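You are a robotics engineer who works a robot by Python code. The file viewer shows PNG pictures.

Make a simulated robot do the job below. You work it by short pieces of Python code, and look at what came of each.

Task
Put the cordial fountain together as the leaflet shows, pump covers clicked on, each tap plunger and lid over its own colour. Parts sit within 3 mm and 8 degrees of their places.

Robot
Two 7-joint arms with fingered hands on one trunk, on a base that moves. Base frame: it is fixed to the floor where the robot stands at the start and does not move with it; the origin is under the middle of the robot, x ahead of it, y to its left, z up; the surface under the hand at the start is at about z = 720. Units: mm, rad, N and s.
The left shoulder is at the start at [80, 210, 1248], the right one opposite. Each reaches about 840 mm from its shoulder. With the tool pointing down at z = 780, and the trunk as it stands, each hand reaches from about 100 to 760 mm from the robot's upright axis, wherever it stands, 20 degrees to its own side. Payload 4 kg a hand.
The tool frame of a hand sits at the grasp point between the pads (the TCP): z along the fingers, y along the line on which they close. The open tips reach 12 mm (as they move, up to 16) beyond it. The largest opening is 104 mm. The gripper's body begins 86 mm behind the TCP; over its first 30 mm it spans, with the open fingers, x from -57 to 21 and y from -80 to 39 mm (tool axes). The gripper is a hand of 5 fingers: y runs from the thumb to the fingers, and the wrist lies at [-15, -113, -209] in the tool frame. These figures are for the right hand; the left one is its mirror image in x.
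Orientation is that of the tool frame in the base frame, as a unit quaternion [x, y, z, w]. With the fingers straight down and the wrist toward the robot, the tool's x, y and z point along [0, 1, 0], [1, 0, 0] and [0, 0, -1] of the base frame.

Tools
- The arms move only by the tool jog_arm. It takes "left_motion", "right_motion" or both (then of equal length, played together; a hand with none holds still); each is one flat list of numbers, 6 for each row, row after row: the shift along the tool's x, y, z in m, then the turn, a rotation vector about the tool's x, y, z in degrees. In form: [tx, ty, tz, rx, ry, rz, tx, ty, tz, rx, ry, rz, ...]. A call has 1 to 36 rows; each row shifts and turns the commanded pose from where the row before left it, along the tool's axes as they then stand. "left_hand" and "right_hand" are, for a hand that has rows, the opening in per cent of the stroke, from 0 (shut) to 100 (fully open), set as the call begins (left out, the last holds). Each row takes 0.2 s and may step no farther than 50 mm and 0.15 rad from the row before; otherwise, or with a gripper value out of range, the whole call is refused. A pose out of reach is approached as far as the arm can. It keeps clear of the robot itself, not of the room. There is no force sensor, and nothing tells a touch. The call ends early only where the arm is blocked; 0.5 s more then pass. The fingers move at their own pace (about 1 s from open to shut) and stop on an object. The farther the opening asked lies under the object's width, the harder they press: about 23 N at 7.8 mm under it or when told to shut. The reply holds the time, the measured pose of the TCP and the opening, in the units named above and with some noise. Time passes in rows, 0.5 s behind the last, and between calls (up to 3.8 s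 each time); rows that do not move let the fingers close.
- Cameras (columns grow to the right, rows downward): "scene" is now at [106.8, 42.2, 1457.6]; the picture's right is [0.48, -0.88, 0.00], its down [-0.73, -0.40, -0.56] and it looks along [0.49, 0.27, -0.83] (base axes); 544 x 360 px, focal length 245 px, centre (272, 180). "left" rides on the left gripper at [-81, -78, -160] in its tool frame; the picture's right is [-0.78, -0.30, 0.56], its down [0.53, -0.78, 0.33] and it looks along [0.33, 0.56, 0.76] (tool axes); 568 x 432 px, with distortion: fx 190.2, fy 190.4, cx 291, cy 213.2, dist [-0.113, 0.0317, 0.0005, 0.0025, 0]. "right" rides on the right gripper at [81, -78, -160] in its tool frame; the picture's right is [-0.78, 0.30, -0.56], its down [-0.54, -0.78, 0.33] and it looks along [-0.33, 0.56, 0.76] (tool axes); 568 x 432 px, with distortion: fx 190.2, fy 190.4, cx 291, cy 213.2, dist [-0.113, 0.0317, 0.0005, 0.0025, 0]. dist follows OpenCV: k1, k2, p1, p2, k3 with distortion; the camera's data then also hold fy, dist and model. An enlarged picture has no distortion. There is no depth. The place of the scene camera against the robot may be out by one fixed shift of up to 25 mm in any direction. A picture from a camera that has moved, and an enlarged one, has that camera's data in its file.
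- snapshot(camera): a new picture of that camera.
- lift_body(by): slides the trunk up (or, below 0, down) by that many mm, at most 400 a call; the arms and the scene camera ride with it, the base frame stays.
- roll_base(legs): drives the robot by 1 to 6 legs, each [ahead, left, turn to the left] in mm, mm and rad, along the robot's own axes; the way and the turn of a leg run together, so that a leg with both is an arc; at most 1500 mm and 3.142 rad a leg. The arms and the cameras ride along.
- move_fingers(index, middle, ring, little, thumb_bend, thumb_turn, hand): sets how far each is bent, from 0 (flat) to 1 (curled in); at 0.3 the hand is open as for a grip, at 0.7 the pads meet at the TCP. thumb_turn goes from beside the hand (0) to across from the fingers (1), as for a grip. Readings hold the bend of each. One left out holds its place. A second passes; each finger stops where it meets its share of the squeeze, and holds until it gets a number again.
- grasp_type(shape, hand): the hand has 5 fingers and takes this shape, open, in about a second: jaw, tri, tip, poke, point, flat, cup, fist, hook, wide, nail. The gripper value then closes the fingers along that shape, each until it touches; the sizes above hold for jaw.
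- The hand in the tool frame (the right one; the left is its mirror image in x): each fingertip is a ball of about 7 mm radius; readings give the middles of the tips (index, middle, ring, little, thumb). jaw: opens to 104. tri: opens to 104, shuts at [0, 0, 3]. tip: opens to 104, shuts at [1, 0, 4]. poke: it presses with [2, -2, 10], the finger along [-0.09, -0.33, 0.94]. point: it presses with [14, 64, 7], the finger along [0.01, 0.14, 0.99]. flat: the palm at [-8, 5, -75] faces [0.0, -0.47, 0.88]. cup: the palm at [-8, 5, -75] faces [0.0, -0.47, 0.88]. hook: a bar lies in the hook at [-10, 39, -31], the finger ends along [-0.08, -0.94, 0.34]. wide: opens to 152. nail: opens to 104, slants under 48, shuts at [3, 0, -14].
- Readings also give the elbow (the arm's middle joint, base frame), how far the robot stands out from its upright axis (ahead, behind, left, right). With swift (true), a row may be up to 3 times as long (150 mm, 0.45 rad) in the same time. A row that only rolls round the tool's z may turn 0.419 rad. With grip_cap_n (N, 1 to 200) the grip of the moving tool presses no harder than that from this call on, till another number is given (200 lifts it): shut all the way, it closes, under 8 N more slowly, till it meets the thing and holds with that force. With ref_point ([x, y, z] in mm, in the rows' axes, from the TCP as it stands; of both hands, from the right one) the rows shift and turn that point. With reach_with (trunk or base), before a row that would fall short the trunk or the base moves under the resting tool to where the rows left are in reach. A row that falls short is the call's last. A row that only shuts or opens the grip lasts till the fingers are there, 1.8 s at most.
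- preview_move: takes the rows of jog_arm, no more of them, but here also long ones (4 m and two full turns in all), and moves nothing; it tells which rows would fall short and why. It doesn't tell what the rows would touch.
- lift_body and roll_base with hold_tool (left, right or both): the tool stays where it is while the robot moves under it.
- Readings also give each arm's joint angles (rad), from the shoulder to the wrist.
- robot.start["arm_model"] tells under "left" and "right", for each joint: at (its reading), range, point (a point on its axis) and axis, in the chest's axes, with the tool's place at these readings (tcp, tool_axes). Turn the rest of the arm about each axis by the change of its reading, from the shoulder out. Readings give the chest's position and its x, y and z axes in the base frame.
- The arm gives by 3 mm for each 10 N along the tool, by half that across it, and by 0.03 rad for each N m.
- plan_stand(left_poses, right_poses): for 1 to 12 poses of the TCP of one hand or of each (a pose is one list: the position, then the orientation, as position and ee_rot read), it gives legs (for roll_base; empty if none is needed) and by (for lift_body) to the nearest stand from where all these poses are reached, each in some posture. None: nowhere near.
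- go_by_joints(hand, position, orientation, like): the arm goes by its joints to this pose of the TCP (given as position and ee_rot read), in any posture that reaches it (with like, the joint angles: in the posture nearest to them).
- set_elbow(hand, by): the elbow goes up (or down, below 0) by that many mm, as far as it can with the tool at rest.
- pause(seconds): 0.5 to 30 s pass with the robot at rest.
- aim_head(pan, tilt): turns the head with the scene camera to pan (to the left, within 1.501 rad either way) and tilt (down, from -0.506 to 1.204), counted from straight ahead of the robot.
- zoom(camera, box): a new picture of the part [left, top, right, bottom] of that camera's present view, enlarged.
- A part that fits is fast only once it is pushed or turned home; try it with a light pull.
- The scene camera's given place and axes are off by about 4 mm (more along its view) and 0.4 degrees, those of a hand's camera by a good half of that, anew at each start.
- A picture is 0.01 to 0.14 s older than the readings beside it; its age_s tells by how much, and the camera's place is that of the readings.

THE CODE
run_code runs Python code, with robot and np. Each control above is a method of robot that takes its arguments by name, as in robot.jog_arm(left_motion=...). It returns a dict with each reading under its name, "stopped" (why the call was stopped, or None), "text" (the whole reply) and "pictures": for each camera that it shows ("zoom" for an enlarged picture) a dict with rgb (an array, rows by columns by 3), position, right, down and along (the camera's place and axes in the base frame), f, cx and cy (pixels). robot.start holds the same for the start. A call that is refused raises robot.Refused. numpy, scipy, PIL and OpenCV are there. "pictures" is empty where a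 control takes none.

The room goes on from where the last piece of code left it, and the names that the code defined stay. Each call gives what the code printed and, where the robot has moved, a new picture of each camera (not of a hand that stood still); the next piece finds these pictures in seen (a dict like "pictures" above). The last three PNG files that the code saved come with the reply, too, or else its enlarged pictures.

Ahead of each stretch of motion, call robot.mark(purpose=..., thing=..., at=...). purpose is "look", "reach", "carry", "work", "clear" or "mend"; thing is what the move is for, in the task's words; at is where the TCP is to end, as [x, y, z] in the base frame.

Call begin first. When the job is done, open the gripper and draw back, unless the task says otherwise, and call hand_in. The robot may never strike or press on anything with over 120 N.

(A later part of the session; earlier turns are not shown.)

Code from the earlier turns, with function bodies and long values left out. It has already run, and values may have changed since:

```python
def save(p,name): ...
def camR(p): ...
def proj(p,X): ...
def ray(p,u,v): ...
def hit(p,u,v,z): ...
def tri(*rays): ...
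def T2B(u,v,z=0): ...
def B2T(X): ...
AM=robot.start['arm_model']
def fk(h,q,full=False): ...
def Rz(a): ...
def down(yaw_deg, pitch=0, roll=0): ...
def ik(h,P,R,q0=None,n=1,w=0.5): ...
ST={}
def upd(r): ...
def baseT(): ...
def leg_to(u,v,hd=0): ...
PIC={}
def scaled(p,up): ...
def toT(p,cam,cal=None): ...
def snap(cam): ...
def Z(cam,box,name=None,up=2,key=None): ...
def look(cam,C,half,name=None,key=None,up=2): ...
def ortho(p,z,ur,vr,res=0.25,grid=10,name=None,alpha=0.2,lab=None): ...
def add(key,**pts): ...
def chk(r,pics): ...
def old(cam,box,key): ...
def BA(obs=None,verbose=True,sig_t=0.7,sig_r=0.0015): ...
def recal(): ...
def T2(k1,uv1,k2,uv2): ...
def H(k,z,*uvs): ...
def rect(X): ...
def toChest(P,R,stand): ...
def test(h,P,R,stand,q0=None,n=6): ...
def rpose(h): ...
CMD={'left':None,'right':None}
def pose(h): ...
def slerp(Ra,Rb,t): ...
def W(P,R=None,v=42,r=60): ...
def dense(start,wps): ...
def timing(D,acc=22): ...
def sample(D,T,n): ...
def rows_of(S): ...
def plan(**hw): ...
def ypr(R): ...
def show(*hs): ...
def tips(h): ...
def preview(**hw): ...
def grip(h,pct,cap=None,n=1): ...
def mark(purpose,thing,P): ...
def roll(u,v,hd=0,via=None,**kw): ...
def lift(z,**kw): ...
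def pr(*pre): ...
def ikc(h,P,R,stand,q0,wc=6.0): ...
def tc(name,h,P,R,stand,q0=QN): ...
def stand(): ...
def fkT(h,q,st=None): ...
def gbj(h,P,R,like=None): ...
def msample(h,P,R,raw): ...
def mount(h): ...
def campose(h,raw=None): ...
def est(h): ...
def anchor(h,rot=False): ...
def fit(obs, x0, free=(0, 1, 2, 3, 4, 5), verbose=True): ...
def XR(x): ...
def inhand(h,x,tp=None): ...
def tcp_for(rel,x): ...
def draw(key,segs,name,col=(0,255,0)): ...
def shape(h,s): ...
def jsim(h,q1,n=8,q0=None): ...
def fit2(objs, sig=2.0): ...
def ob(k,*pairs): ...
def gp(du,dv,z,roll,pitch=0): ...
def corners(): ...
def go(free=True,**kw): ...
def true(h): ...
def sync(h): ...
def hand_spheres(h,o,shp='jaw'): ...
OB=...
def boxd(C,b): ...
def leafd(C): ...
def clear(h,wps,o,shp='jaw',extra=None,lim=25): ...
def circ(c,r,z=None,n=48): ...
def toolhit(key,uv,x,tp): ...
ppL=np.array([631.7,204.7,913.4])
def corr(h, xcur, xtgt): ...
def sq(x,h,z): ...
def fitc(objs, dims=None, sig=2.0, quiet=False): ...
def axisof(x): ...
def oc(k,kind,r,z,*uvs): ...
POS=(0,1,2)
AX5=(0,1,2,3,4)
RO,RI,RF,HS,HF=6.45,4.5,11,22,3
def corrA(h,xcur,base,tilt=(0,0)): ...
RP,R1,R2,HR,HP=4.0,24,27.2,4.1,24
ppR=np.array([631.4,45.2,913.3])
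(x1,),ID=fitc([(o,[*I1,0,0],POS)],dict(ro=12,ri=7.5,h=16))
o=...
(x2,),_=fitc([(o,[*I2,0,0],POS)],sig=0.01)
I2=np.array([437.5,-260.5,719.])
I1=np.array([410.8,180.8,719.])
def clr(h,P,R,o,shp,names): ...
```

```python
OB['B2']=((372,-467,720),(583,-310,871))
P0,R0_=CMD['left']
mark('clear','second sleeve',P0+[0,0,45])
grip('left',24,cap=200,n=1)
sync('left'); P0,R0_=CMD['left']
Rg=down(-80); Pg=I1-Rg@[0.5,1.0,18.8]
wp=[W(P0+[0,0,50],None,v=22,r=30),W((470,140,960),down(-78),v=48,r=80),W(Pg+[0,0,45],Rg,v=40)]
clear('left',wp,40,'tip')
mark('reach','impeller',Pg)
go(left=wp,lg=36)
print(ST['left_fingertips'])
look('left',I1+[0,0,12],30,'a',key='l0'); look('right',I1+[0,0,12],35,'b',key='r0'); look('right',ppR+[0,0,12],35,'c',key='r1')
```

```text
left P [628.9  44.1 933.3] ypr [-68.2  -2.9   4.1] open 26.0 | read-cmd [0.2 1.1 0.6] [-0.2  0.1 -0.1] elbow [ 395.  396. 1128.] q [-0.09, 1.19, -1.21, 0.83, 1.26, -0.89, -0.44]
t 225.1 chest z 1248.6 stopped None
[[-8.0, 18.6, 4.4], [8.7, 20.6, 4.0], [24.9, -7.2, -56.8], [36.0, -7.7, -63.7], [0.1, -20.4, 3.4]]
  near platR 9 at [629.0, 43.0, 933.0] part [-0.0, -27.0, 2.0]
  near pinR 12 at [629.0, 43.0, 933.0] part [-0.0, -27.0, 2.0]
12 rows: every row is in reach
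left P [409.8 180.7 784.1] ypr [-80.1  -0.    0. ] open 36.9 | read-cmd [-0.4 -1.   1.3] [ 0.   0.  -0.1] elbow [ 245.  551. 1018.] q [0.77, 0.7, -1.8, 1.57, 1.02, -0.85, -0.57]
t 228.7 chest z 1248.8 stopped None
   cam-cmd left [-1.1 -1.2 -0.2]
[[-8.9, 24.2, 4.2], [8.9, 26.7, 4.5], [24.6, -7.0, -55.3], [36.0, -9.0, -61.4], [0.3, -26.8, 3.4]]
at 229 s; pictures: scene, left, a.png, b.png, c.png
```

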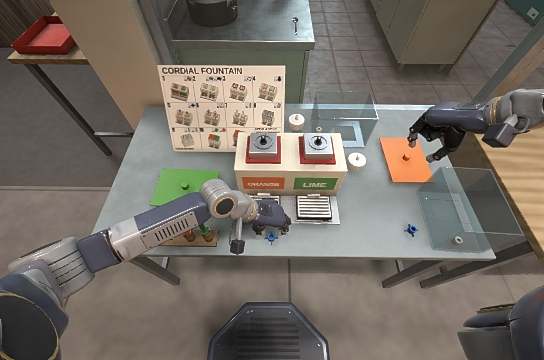

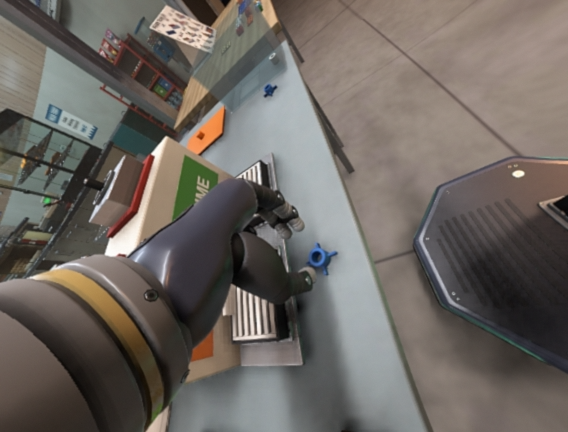

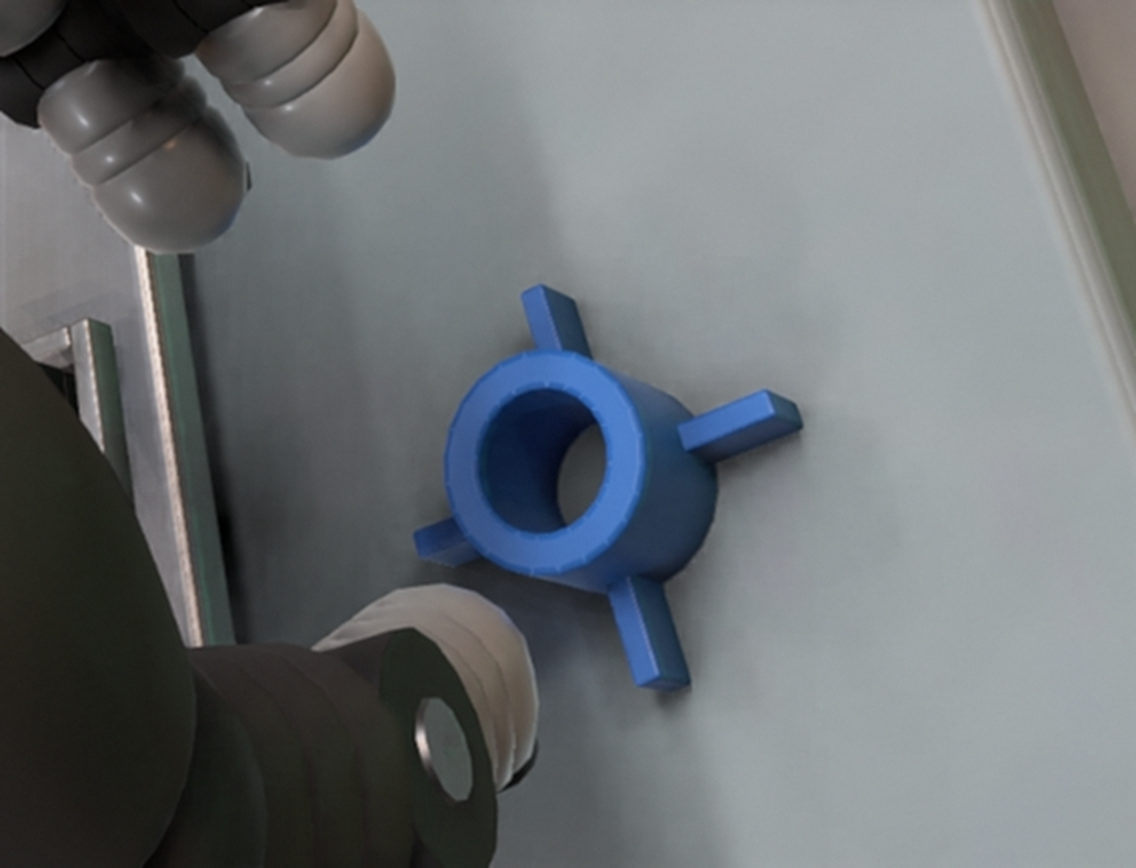

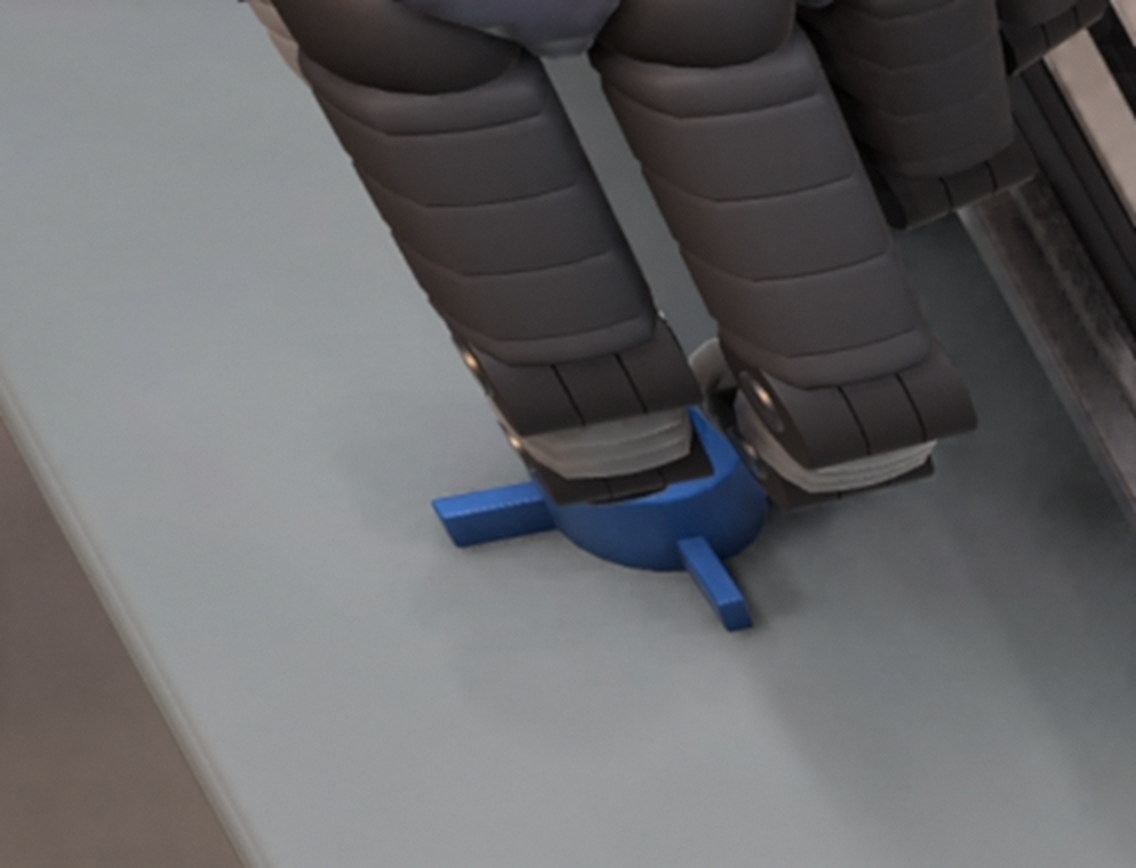

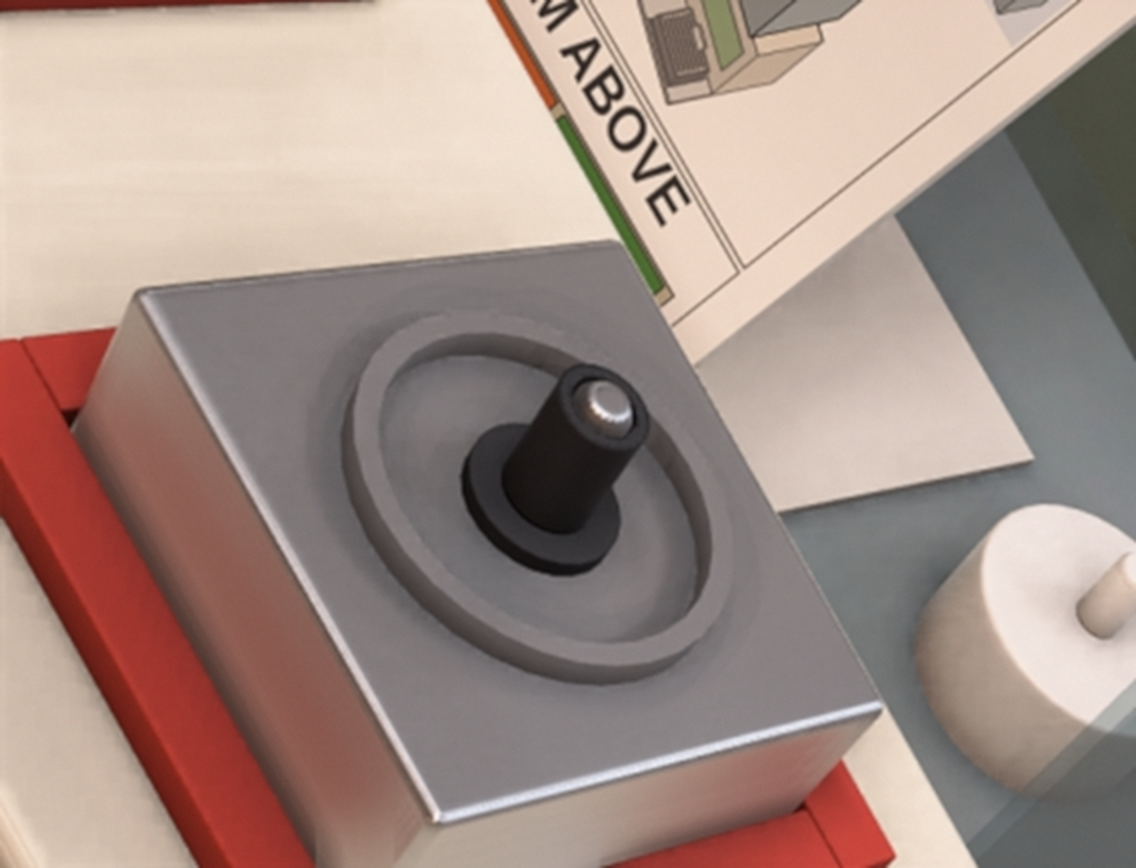

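```python
o=oc('l0','c','ro','h',(445,465),(548,349),(644,460),(535,574))+oc('l0','c','ri','h',(478,462),(548,388),(607,458),(540,534))+oc('l0','c','ro',0,(717,490),(690,560))+oc('l0','c','ri',0,(557,490),(580,433))
o+=oc('r0','c','ro',0,(660,570),(767,510),(600,557))+oc('r0','c','ro','h',(650,503),(725,470))
o+=oc('s1','c','ro','h',(446,338),(542,247),(637,338),(542,431))+oc('s1','c','ri','h',(481,338),(542,279),(604,338),(542,399))+oc('s1','c','ro',0,(520,477),(580,470))+oc('s1','c','ri',0,(543,332))
(x1,),ID=fitc([(o,[*I1,0,0],POS)],dict(ro=11,ri=7.1,h=18))
P,R=campose('left'); t=R.T@(x1[:3]-P); print(t); P,R=est('left'); t=R.T@(x1[:3]-P); print(t)
print('blade',tri(ray(PIC['l0'],771,405),ray(PIC['r0'],438,509)))
```

```text
fit [410.7 180.7 717.1   0.    0. ]
dims {'ro': 11.0, 'ri': 7.1, 'h': 17.5} res [1, 0, 0, 0, 0, 0, 1, 0, 0, 0, 0, 1, 0, 2, 0, 2, 3, 1, 0, 0, 1, 1, 0, 1, 1, 1, 2, 1] shifts {'l0': [-0.1, 0.2, 0.3], 'r0': [0.3, -0.0, -0.2], 's1': [-0.3, -0.2, -0.0]}
[ 1.7  0.1 65.5]
[ 1.4  0.1 66.1]
blade (array([389.8, 179.6, 724.3]), [0.0, 0.0])
at 229 s; pictures: none, as the robot has not moved
```

```python
P0,R0_=CMD['left']
go(left=[W(P0+R0_@[1.3,-0.9,47.8],None,v=14)],free=False)
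look('left',I1+[0,0,12],30,'c',key='l1')
grip('left',0,cap=8,n=4)
look('left',I1+[0,0,12],30,'a',key='l0'); look('scene',I1+[0,0,12],35,'b',key='s0')
```

```text
5 rows: every row is in reach
left P [410.5 181.9 735.9] ypr [-80.1  -0.    0. ] open 36.9 | read-cmd [-0.7 -0.9  0.9] [ 0.   0.  -0.1] elbow [ 240.  540. 1011.] q [0.75, 0.65, -1.83, 1.42, 1.06, -0.74, -0.69]
t 230.2 chest z 1248.9 stopped None
   cam-cmd left [ 0.5 -1.   0.8]
left P [413.  182.1 736.6] ypr [-80.   -0.1  -0. ] open 19.6 | read-cmd [ 1.8 -0.7  1.6] [-0.1  0.  -0. ] elbow [ 240.  540. 1011.] q [0.75, 0.65, -1.83, 1.42, 1.06, -0.74, -0.69]
t 232.2 chest z 1248.9 stopped None
[[-9.1, 14.6, 3.8], [7.9, 14.6, 3.3], [24.7, -6.2, -64.3], [36.8, -6.8, -69.2], [-1.0, -16.6, 1.9]]
at 232 s; pictures: scene, left, c.png, a.png, b.png
```

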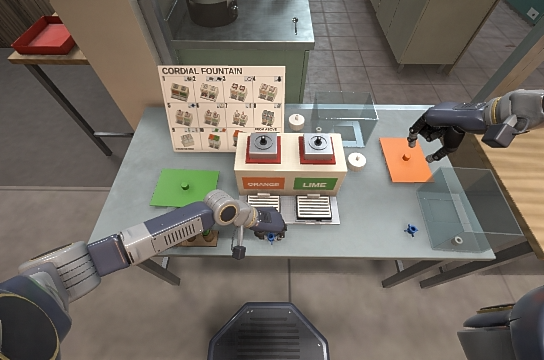

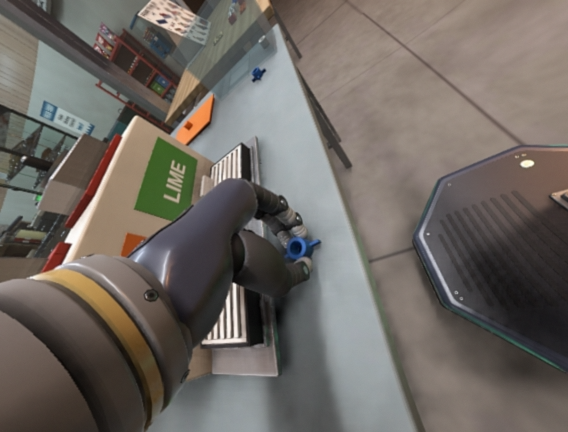

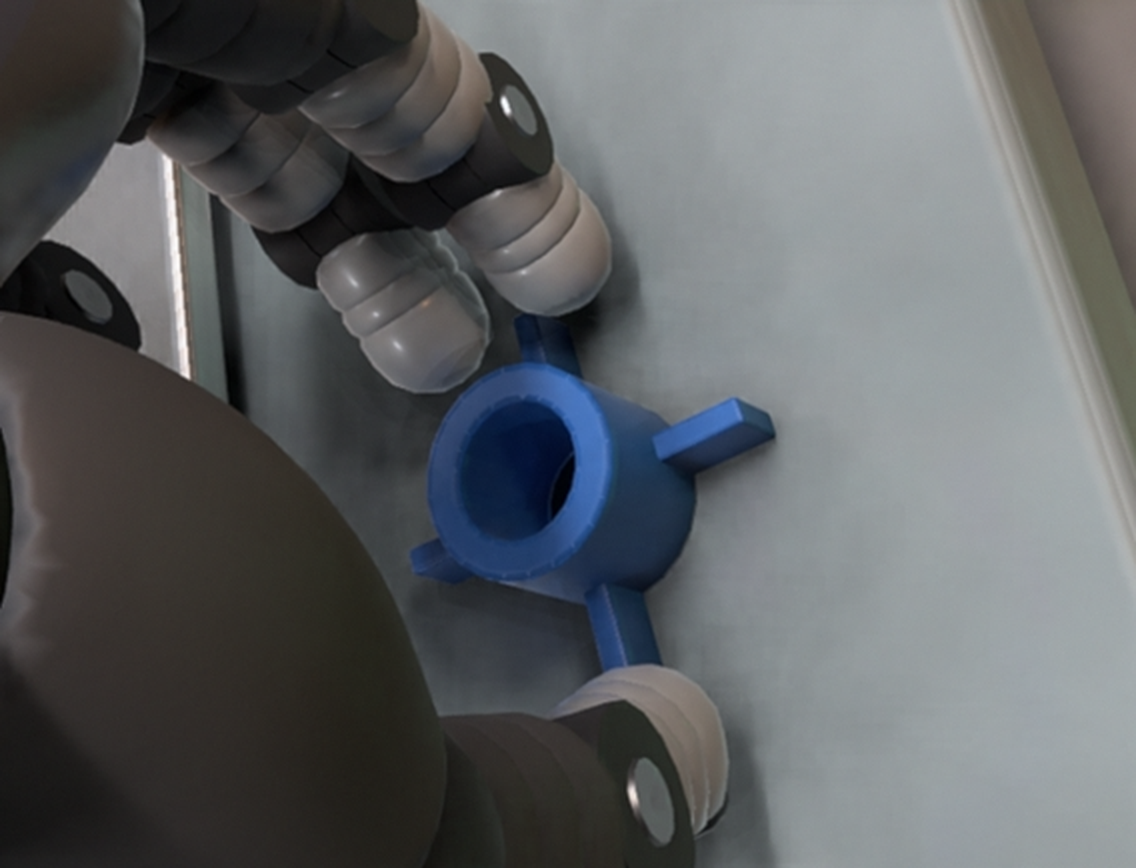

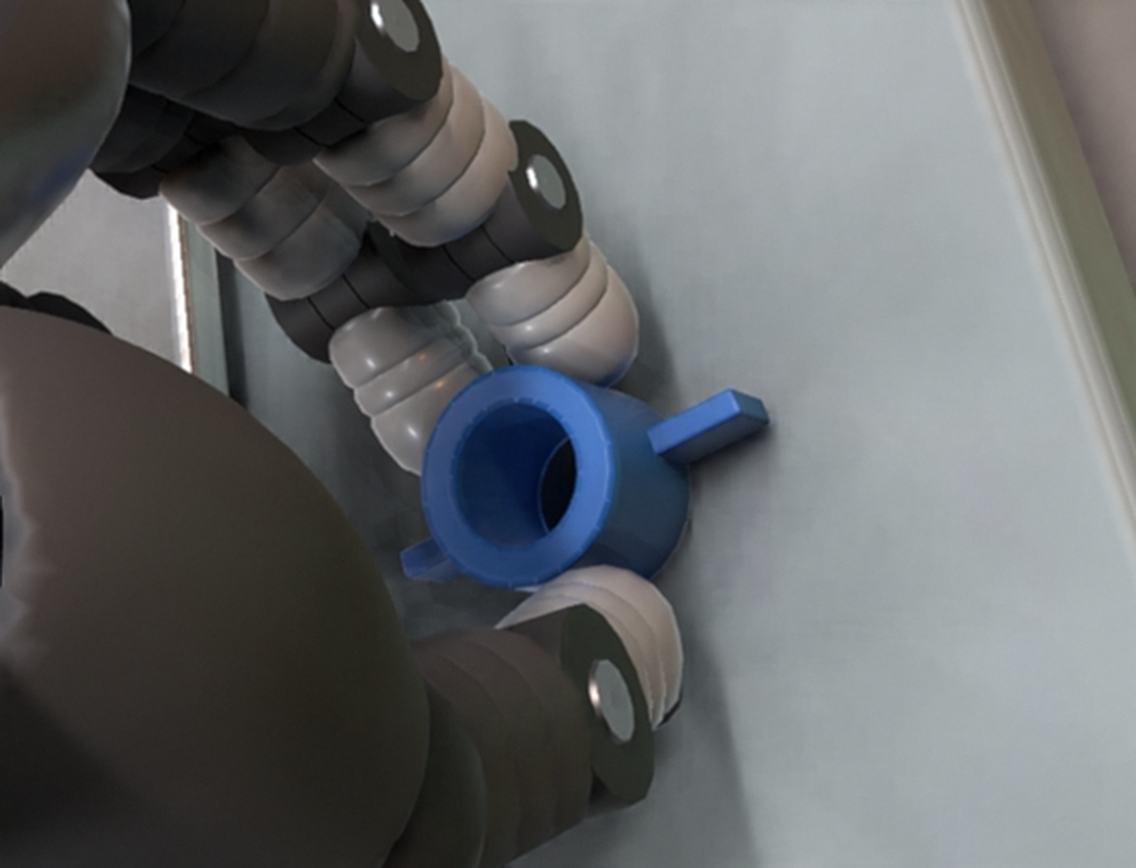

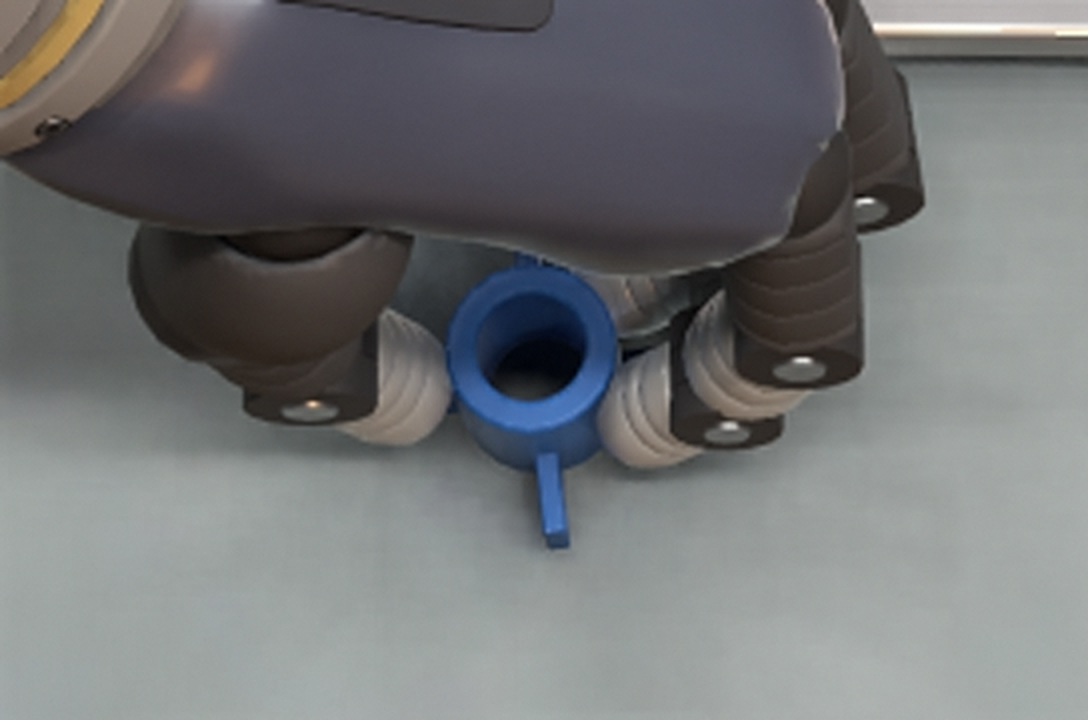

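```python
P0,R0_=CMD['left']
Rh=down(-78,3,0); Ph=ppL+[0,0,23+7]-Rh@[0,0.5,17.5]
wp=[W(P0+[0,0,40],None,v=16,r=25),W((470,190,960),None,v=46,r=90),W(Ph+[-45,-4,14],Rh,v=46,r=30),W(Ph,Rh,v=22)]
clear('left',wp,22,'tip',[((0,0,13),21)])
mark('carry','impeller',ppL+[0,0,21])
go(left=wp)
print(ST['left_fingertips'])
c=ppL+[0,0,26]
look('left',c,28,'a',key='l0'); look('right',c,30,'b',key='r0'); look('scene',c,32,'c',key='s0')
```

```text
near platL 14 at [632.0, 204.0, 961.0] part [0.0, 0.0, 13.0]
  near pinL -11 at [632.0, 204.0, 961.0] part [0.0, 0.0, 13.0]
  near trays -4 at [411.0, 183.0, 735.0] part [43.0, 38.0, -35.0]
12 rows: every row is in reach
left P [632.2 205.4 961.1] ypr [-78.1   2.8  -0.2] open 18.3 | read-cmd [0.4 1.1 0.2] [-0.2  0.1 -0.1] elbow [ 388.  491. 1146.] q [0.26, 1.25, -1.23, 0.93, 1.54, -1.22, -0.83]
t 235.1 chest z 1246.8 stopped None
   cam-cmd left [ 1.5  0.4 -0.2]
[[-8.6, 14.0, 3.8], [7.8, 14.5, 3.1], [24.9, -3.3, -65.1], [35.8, -6.4, -72.0], [0.1, -16.7, 2.7]]
at 235 s; pictures: scene, left, a.png, b.png, c.png
```

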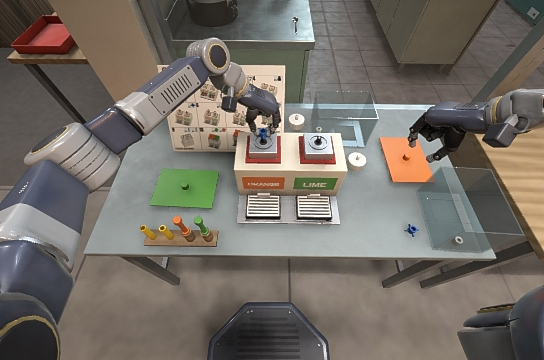

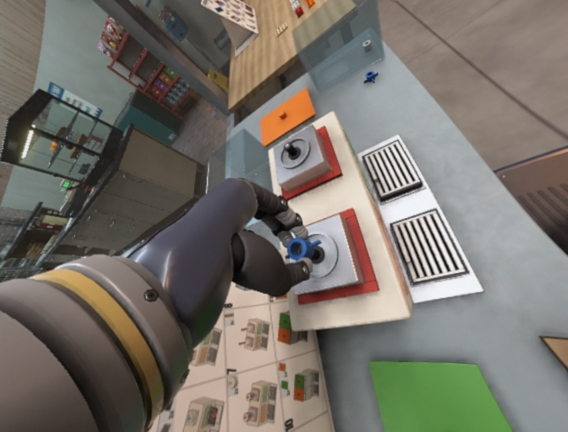

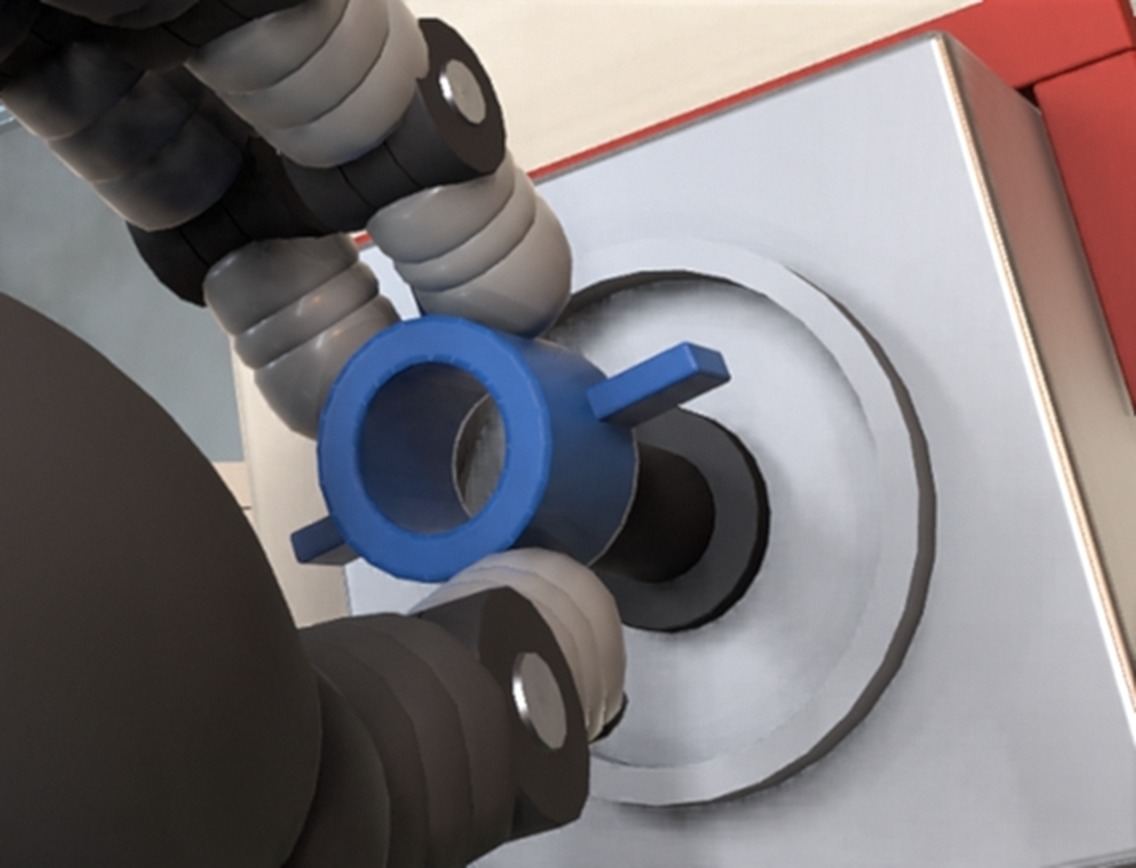

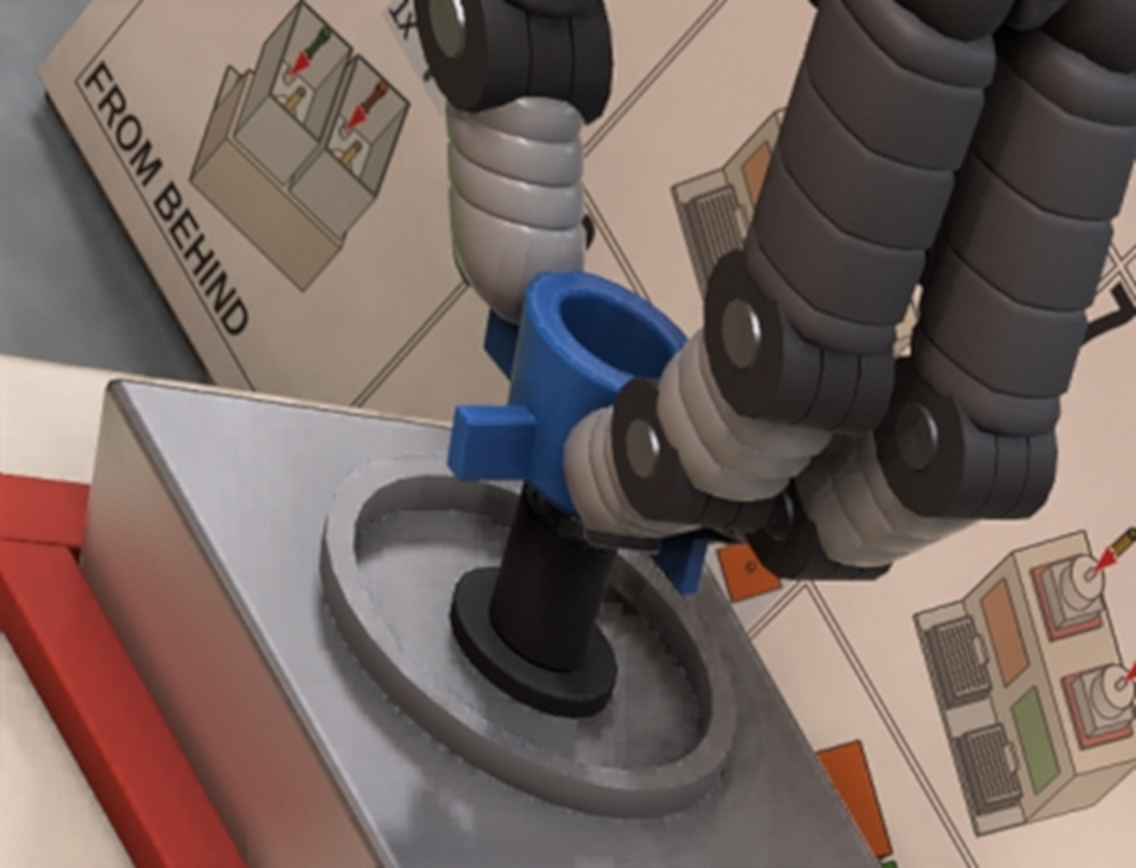

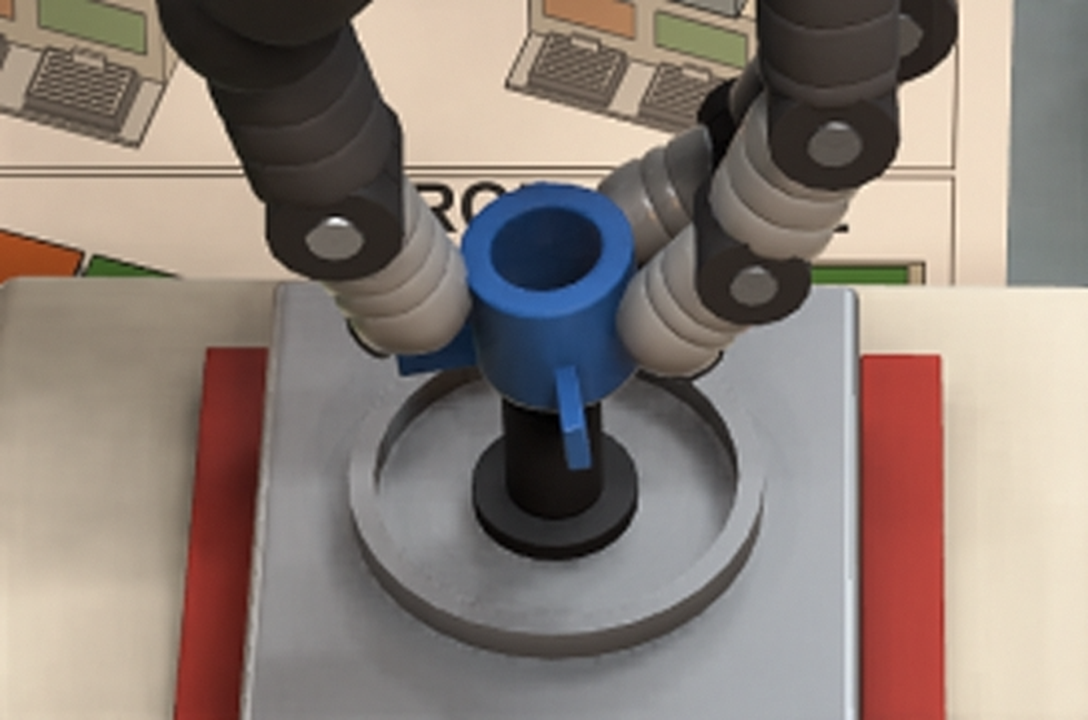

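```python
IO,II,IH=11.0,7.1,17.6
oi=oc('l0','c',IO,IH,(316,452),(438,315),(552,440),(425,581))+oc('l0','c',II,IH,(356,450),(438,363),(509,441),(430,534))+oc('l0','c',IO,0,(638,465),(610,545))+oc('l0','c',II,0,(453,462),(470,413))
oi+=oc('r0','c',IO,IH,(525,303),(562,271),(640,297),(600,385))+oc('r0','c',II,IH,(560,312),(585,295),(630,372))+oc('r0','c',IO,0,(545,497),(572,514))+oc('r0','s',IO,0,(515,365))
oi+=oc('s0','c',IO,IH,(461,250),(547,183),(633,248),(547,315))+oc('s0','c',II,IH,(491,250),(547,206),(602,248),(547,292))+oc('s0','c',IO,0,(535,408),(605,396))
op=oc('l0','c',RF,HF,(758,515),(700,412),(665,627))+oc('l0','c',RF,0,(771,520),(730,608))+oc('l0','c',RO,HF,(715,510),(660,582))+oc('l0','c',R1,HR,(670,270),(600,283),(650,768))+oc('l0','c',R2,HR,(918,510),(660,806))+oc('l0','c',R2,0,(936,515),(830,750))
op+=oc('r0','s',RO,0,(504,550),(606,590))+oc('r0','c',RF,HF,(453,600),(485,567),(616,668),(570,699))+oc('r0','c',RF,0,(570,716),(450,622))+oc('r0','c',RO,HF,(555,671))+oc('r0','c',R1,HR,(355,530),(430,475),(711,715))+oc('r0','c',R2,0,(640,818),(320,580))
op+=oc('s0','s',RO,0,(503,440),(603,425))+oc('s0','c',RF,HF,(471,485),(638,485),(555,546))+oc('s0','c',RF,0,(555,560))+oc('s0','c',RO,HF,(555,518))+oc('s0','c',R2,HR,(348,480),(555,633),(765,485))+oc('s0','c',R2,0,(555,657))
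(xi,xp),D=fitc([(oi,[*(ppL+[0,0,30]),0,0],AX5),(op,[*ppL,0,0],POS)])
print(xi[:3]-xp[:3])
```

```text
fit [632.5 203.3 943.4  -2.1   4.8]
fit [632.5 204.7 914.2   0.    0. ]
dims {} res [1, 0, 1, 2, 1, 2, 1, 0, 1, 1, 0, 1, 1, 1, 0, 3, 1, 1, 4, 0, 1, 1, 2, 1, 1, 1, 1, 0, 1, 0, 0, 1, 1, 1, 1, 1, 0, 1, 2, 1, 1, 1, 1, 1, 2, 0, 0, 1, 0, 2, 2, 0, 1, 1, 0, 2, 2, 1, 2, 3, 2, 0, 1, 1, 1, 0, 0, 0, 2, 3, 1] shifts {'l0': [-0.5, -0.3, -0.7], 'r0': [0.2, 1.0, 0.4], 's0': [0.3, -0.7, 0.3]}
[-0.  -1.4 29.2]
at 235 s; pictures: none, as the robot has not moved
```

```python
Pn,Rn=corrA('left',xi,xp[:3]+[0,0,23.6])
go(left=[W(Pn,Rn,v=4)])
print(ST['left_fingertips'])
c=ppL+[0,0,23]
look('left',c,24,'a',key='l0'); look('right',c,26,'b',key='r0'); look('scene',c,28,'c',key='s0')
```

```text
left P [634.2 205.4 953.6] ypr [-78.3   8.   -1.1] open 18.3 | read-cmd [ 1.8  1.2 -1.7] [-0.2 -0.  -0.2] elbow [ 396.  476. 1155.] q [0.2, 1.28, -1.25, 0.85, 1.52, -1.26, -0.81]
t 236.0 chest z 1246.8 stopped None
   cam-cmd left [ 0.5  0.8 -1. ]
[[-8.6, 14.0, 3.8], [7.8, 14.5, 3.1], [24.9, -3.3, -65.1], [35.8, -6.4, -72.0], [0.1, -16.7, 2.7]]
at 236 s; pictures: scene, left, a.png, b.png, c.png
```

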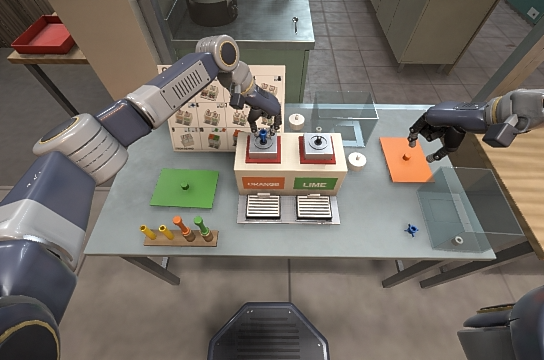

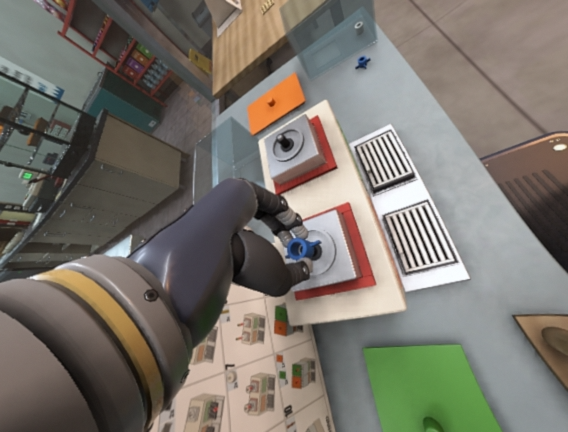

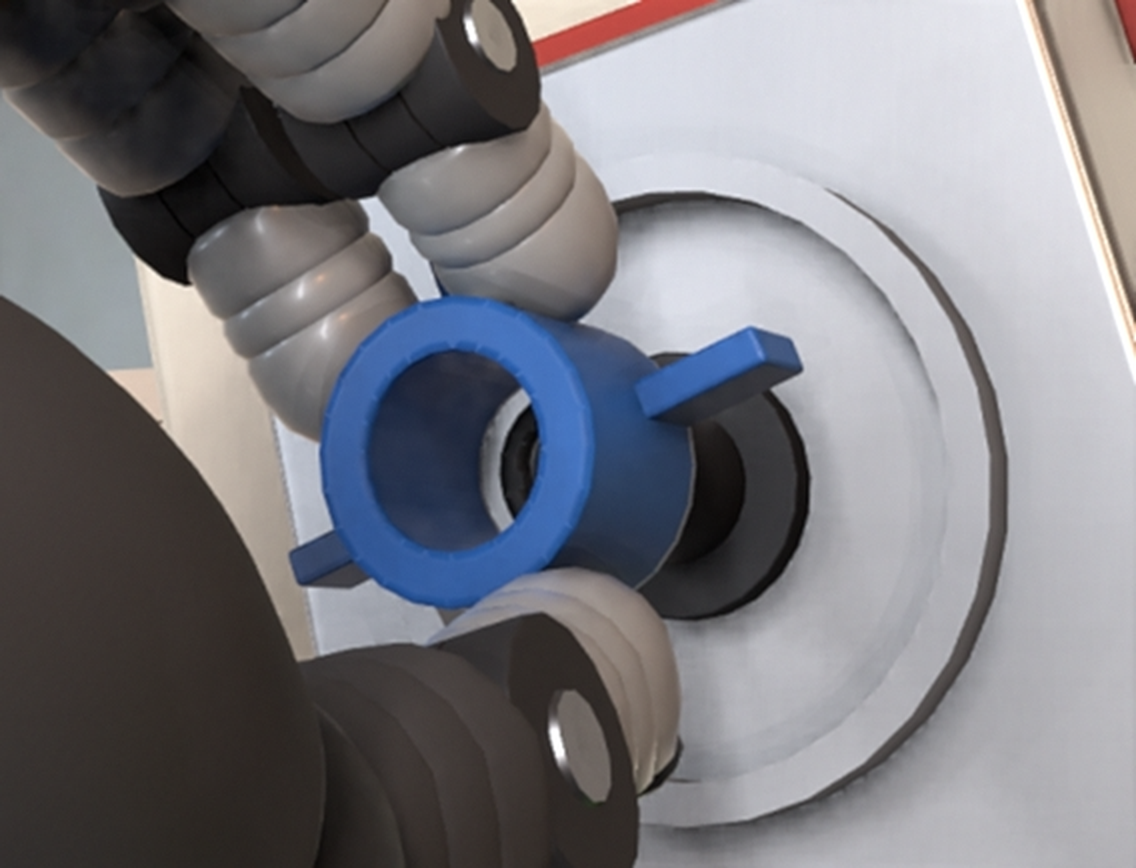

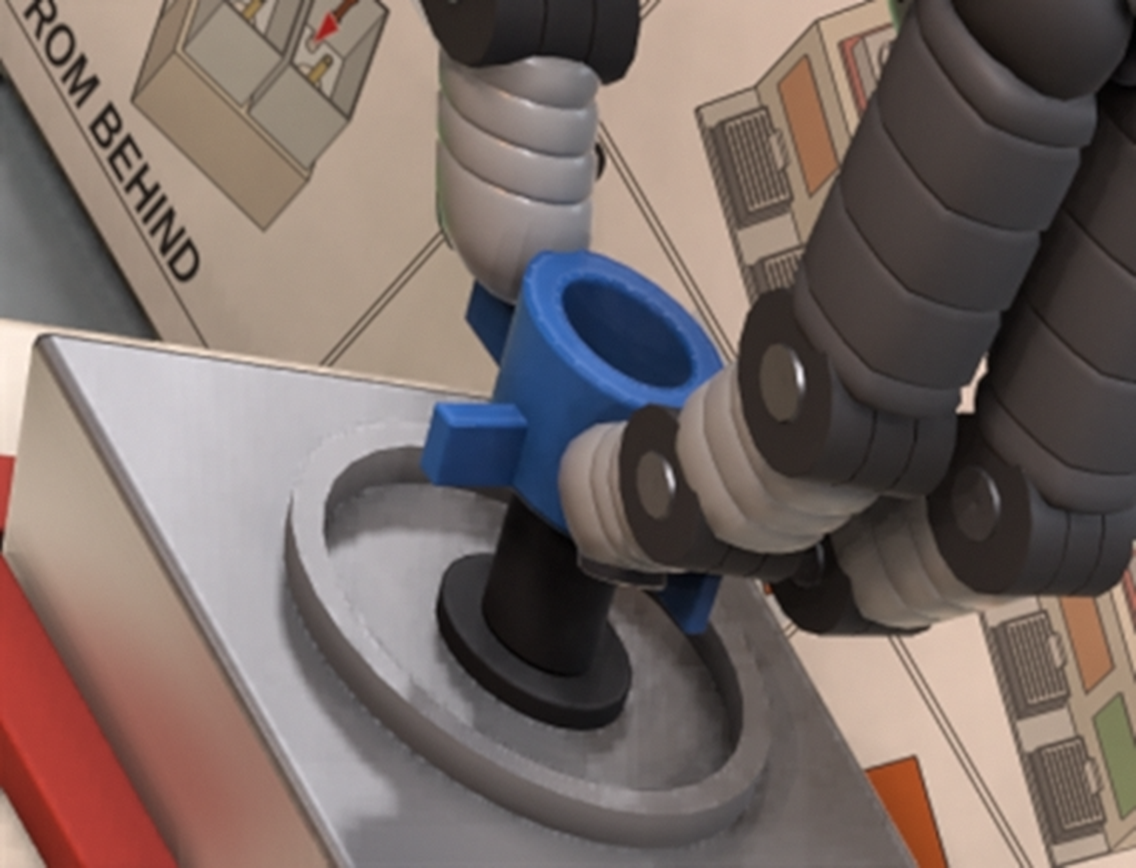

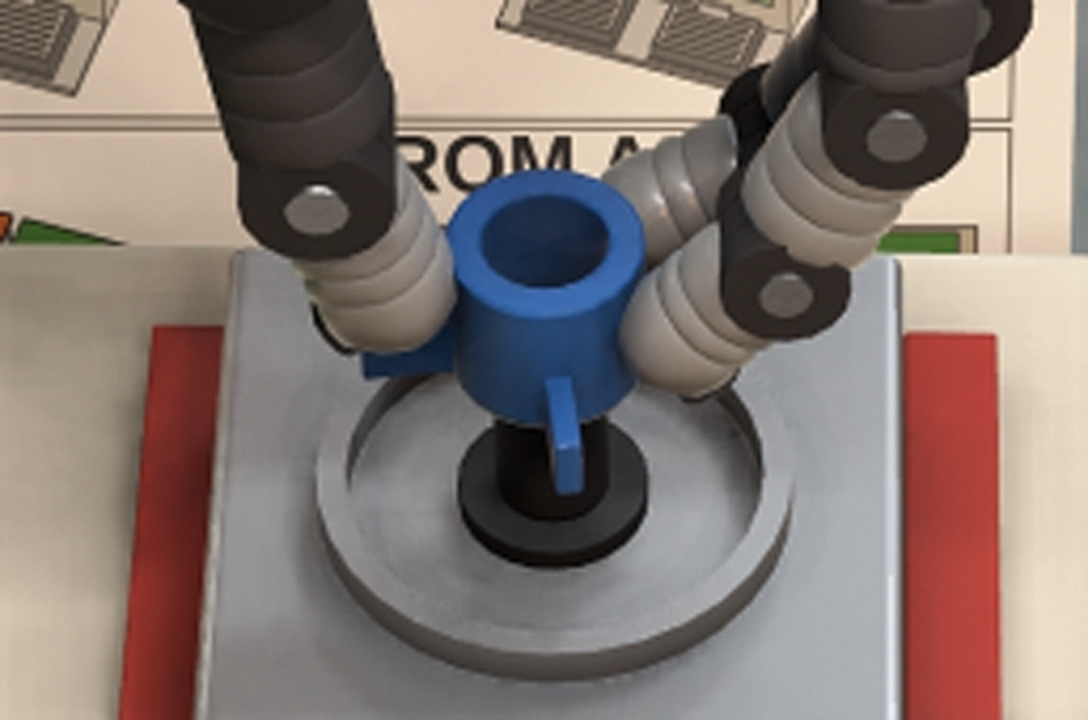

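```python
oi=oc('l0','c',IO,IH,(319,455),(461,296),(595,445),(447,608))+oc('l0','c',II,IH,(368,452),(458,349),(540,443),(450,551))+oc('l0','c',IO,0,(696,465),(660,565))+oc('l0','c',II,0,(479,465),(500,408))
oi+=oc('r0','c',IO,IH,(523,285),(570,251),(665,290),(620,397))+oc('r0','c',II,IH,(562,296),(590,278),(660,388),(692,365))+oc('r0','c',IO,0,(530,505),(565,533))+oc('r0','s',IO,0,(503,360))
oi+=oc('s0','c',IO,IH,(446,243),(545,168),(644,243),(545,316))+oc('s0','c',II,IH,(481,241),(545,194),(609,241),(545,289))+oc('s0','c',IO,0,(530,425),(605,414))
op=oc('l0','c',RF,HF,(798,490),(670,352),(690,614))+oc('l0','c',RF,0,(810,490),(765,590))+oc('l0','c',RO,HF,(746,480),(700,558))+oc('l0','c',RO,HS,(499,470),(515,423))+oc('l0','c',R1,HR,(690,191),(630,198))+oc('l0','c',R2,HR,(990,490),(700,828))+oc('l0','c',R2,0,(1008,490),(930,715))
op+=oc('r0','s',RO,0,(497,545),(609,610))+oc('r0','c',RF,HF,(440,590),(480,553),(632,675),(575,711))+oc('r0','c',RF,0,(575,729),(436,612))+oc('r0','c',RO,HF,(560,677))+oc('r0','c',R1,HR,(325,510),(410,446),(743,725))+oc('r0','c',R2,0,(660,848),(284,560))
op+=oc('s0','s',RO,0,(495,445),(610,440))+oc('s0','c',RF,HF,(457,485),(649,485),(553,553))+oc('s0','c',RF,0,(553,568))+oc('s0','c',RO,HF,(540,520))+oc('s0','c',R2,HR,(316,475),(555,654),(795,485))+oc('s0','c',R2,0,(555,681))
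(xi,xp),D=fitc([(oi,[*(ppL+[0,0,23]),0,0],AX5),(op,[*ppL,0,0],POS)])
print(xi[:3]-xp[:3])
```

```text
fit [632.2 204.6 937.8   0.2   0.3]
fit [631.8 204.6 914.3   0.    0. ]
dims {} res [1, 1, 2, 1, 1, 0, 2, 1, 1, 0, 1, 1, 0, 2, 1, 1, 1, 1, 1, 1, 1, 0, 1, 2, 0, 2, 0, 1, 0, 1, 0, 0, 1, 1, 3, 3, 2, 1, 0, 2, 1, 3, 3, 1, 1, 2, 1, 0, 0, 1, 0, 1, 1, 2, 2, 1, 1, 2, 3, 1, 2, 2, 1, 0, 2, 1, 1, 1, 0, 0, 2, 3, 1] shifts {'l0': [0.2, -0.7, -0.1], 'r0': [-0.3, 1.5, 0.2], 's0': [0.1, -0.8, -0.1]}
[ 0.3 -0.1 23.5]
at 236 s; pictures: none, as the robot has not moved
```

```python
P1,R1_=corrA('left',xi,xp[:3]+[0,0,22.5]); P2,_=corrA('left',xi,xp[:3]+[0,0,18]); P3,_=corrA('left',xi,xp[:3]+[0,0,3.8])
go(left=[W(P1,R1_,v=2.0,r=0.3),W(P2,R1_,v=3,r=1),W(P3,R1_,v=6)],free=False)
print(ST['left_fingertips'])
c=ppL+[0,0,12]
look('left',c,28,'a',key='l0'); look('right',c,30,'b',key='r0'); look('scene',c,30,'c',key='s0')
```

```text
5 rows: every row is in reach
left P [633.1 204.4 934.7] ypr [-78.2   8.7  -1.1] open 18.3 | read-cmd [ 1.   0.2 -0.9] [ 0.2  0.3 -0.1] elbow [ 394.  469. 1150.] q [0.18, 1.25, -1.25, 0.83, 1.5, -1.24, -0.83]
t 238.1 chest z 1246.8 stopped None
   cam-cmd left [ 0.7  0.6 -0.7]
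[[-8.6, 14.7, 3.4], [7.8, 14.5, 3.1], [24.9, -3.3, -65.1], [35.8, -6.4, -72.0], [0.1, -16.7, 2.7]]
at 238 s; pictures: scene, left, a.png, b.png, c.png
```

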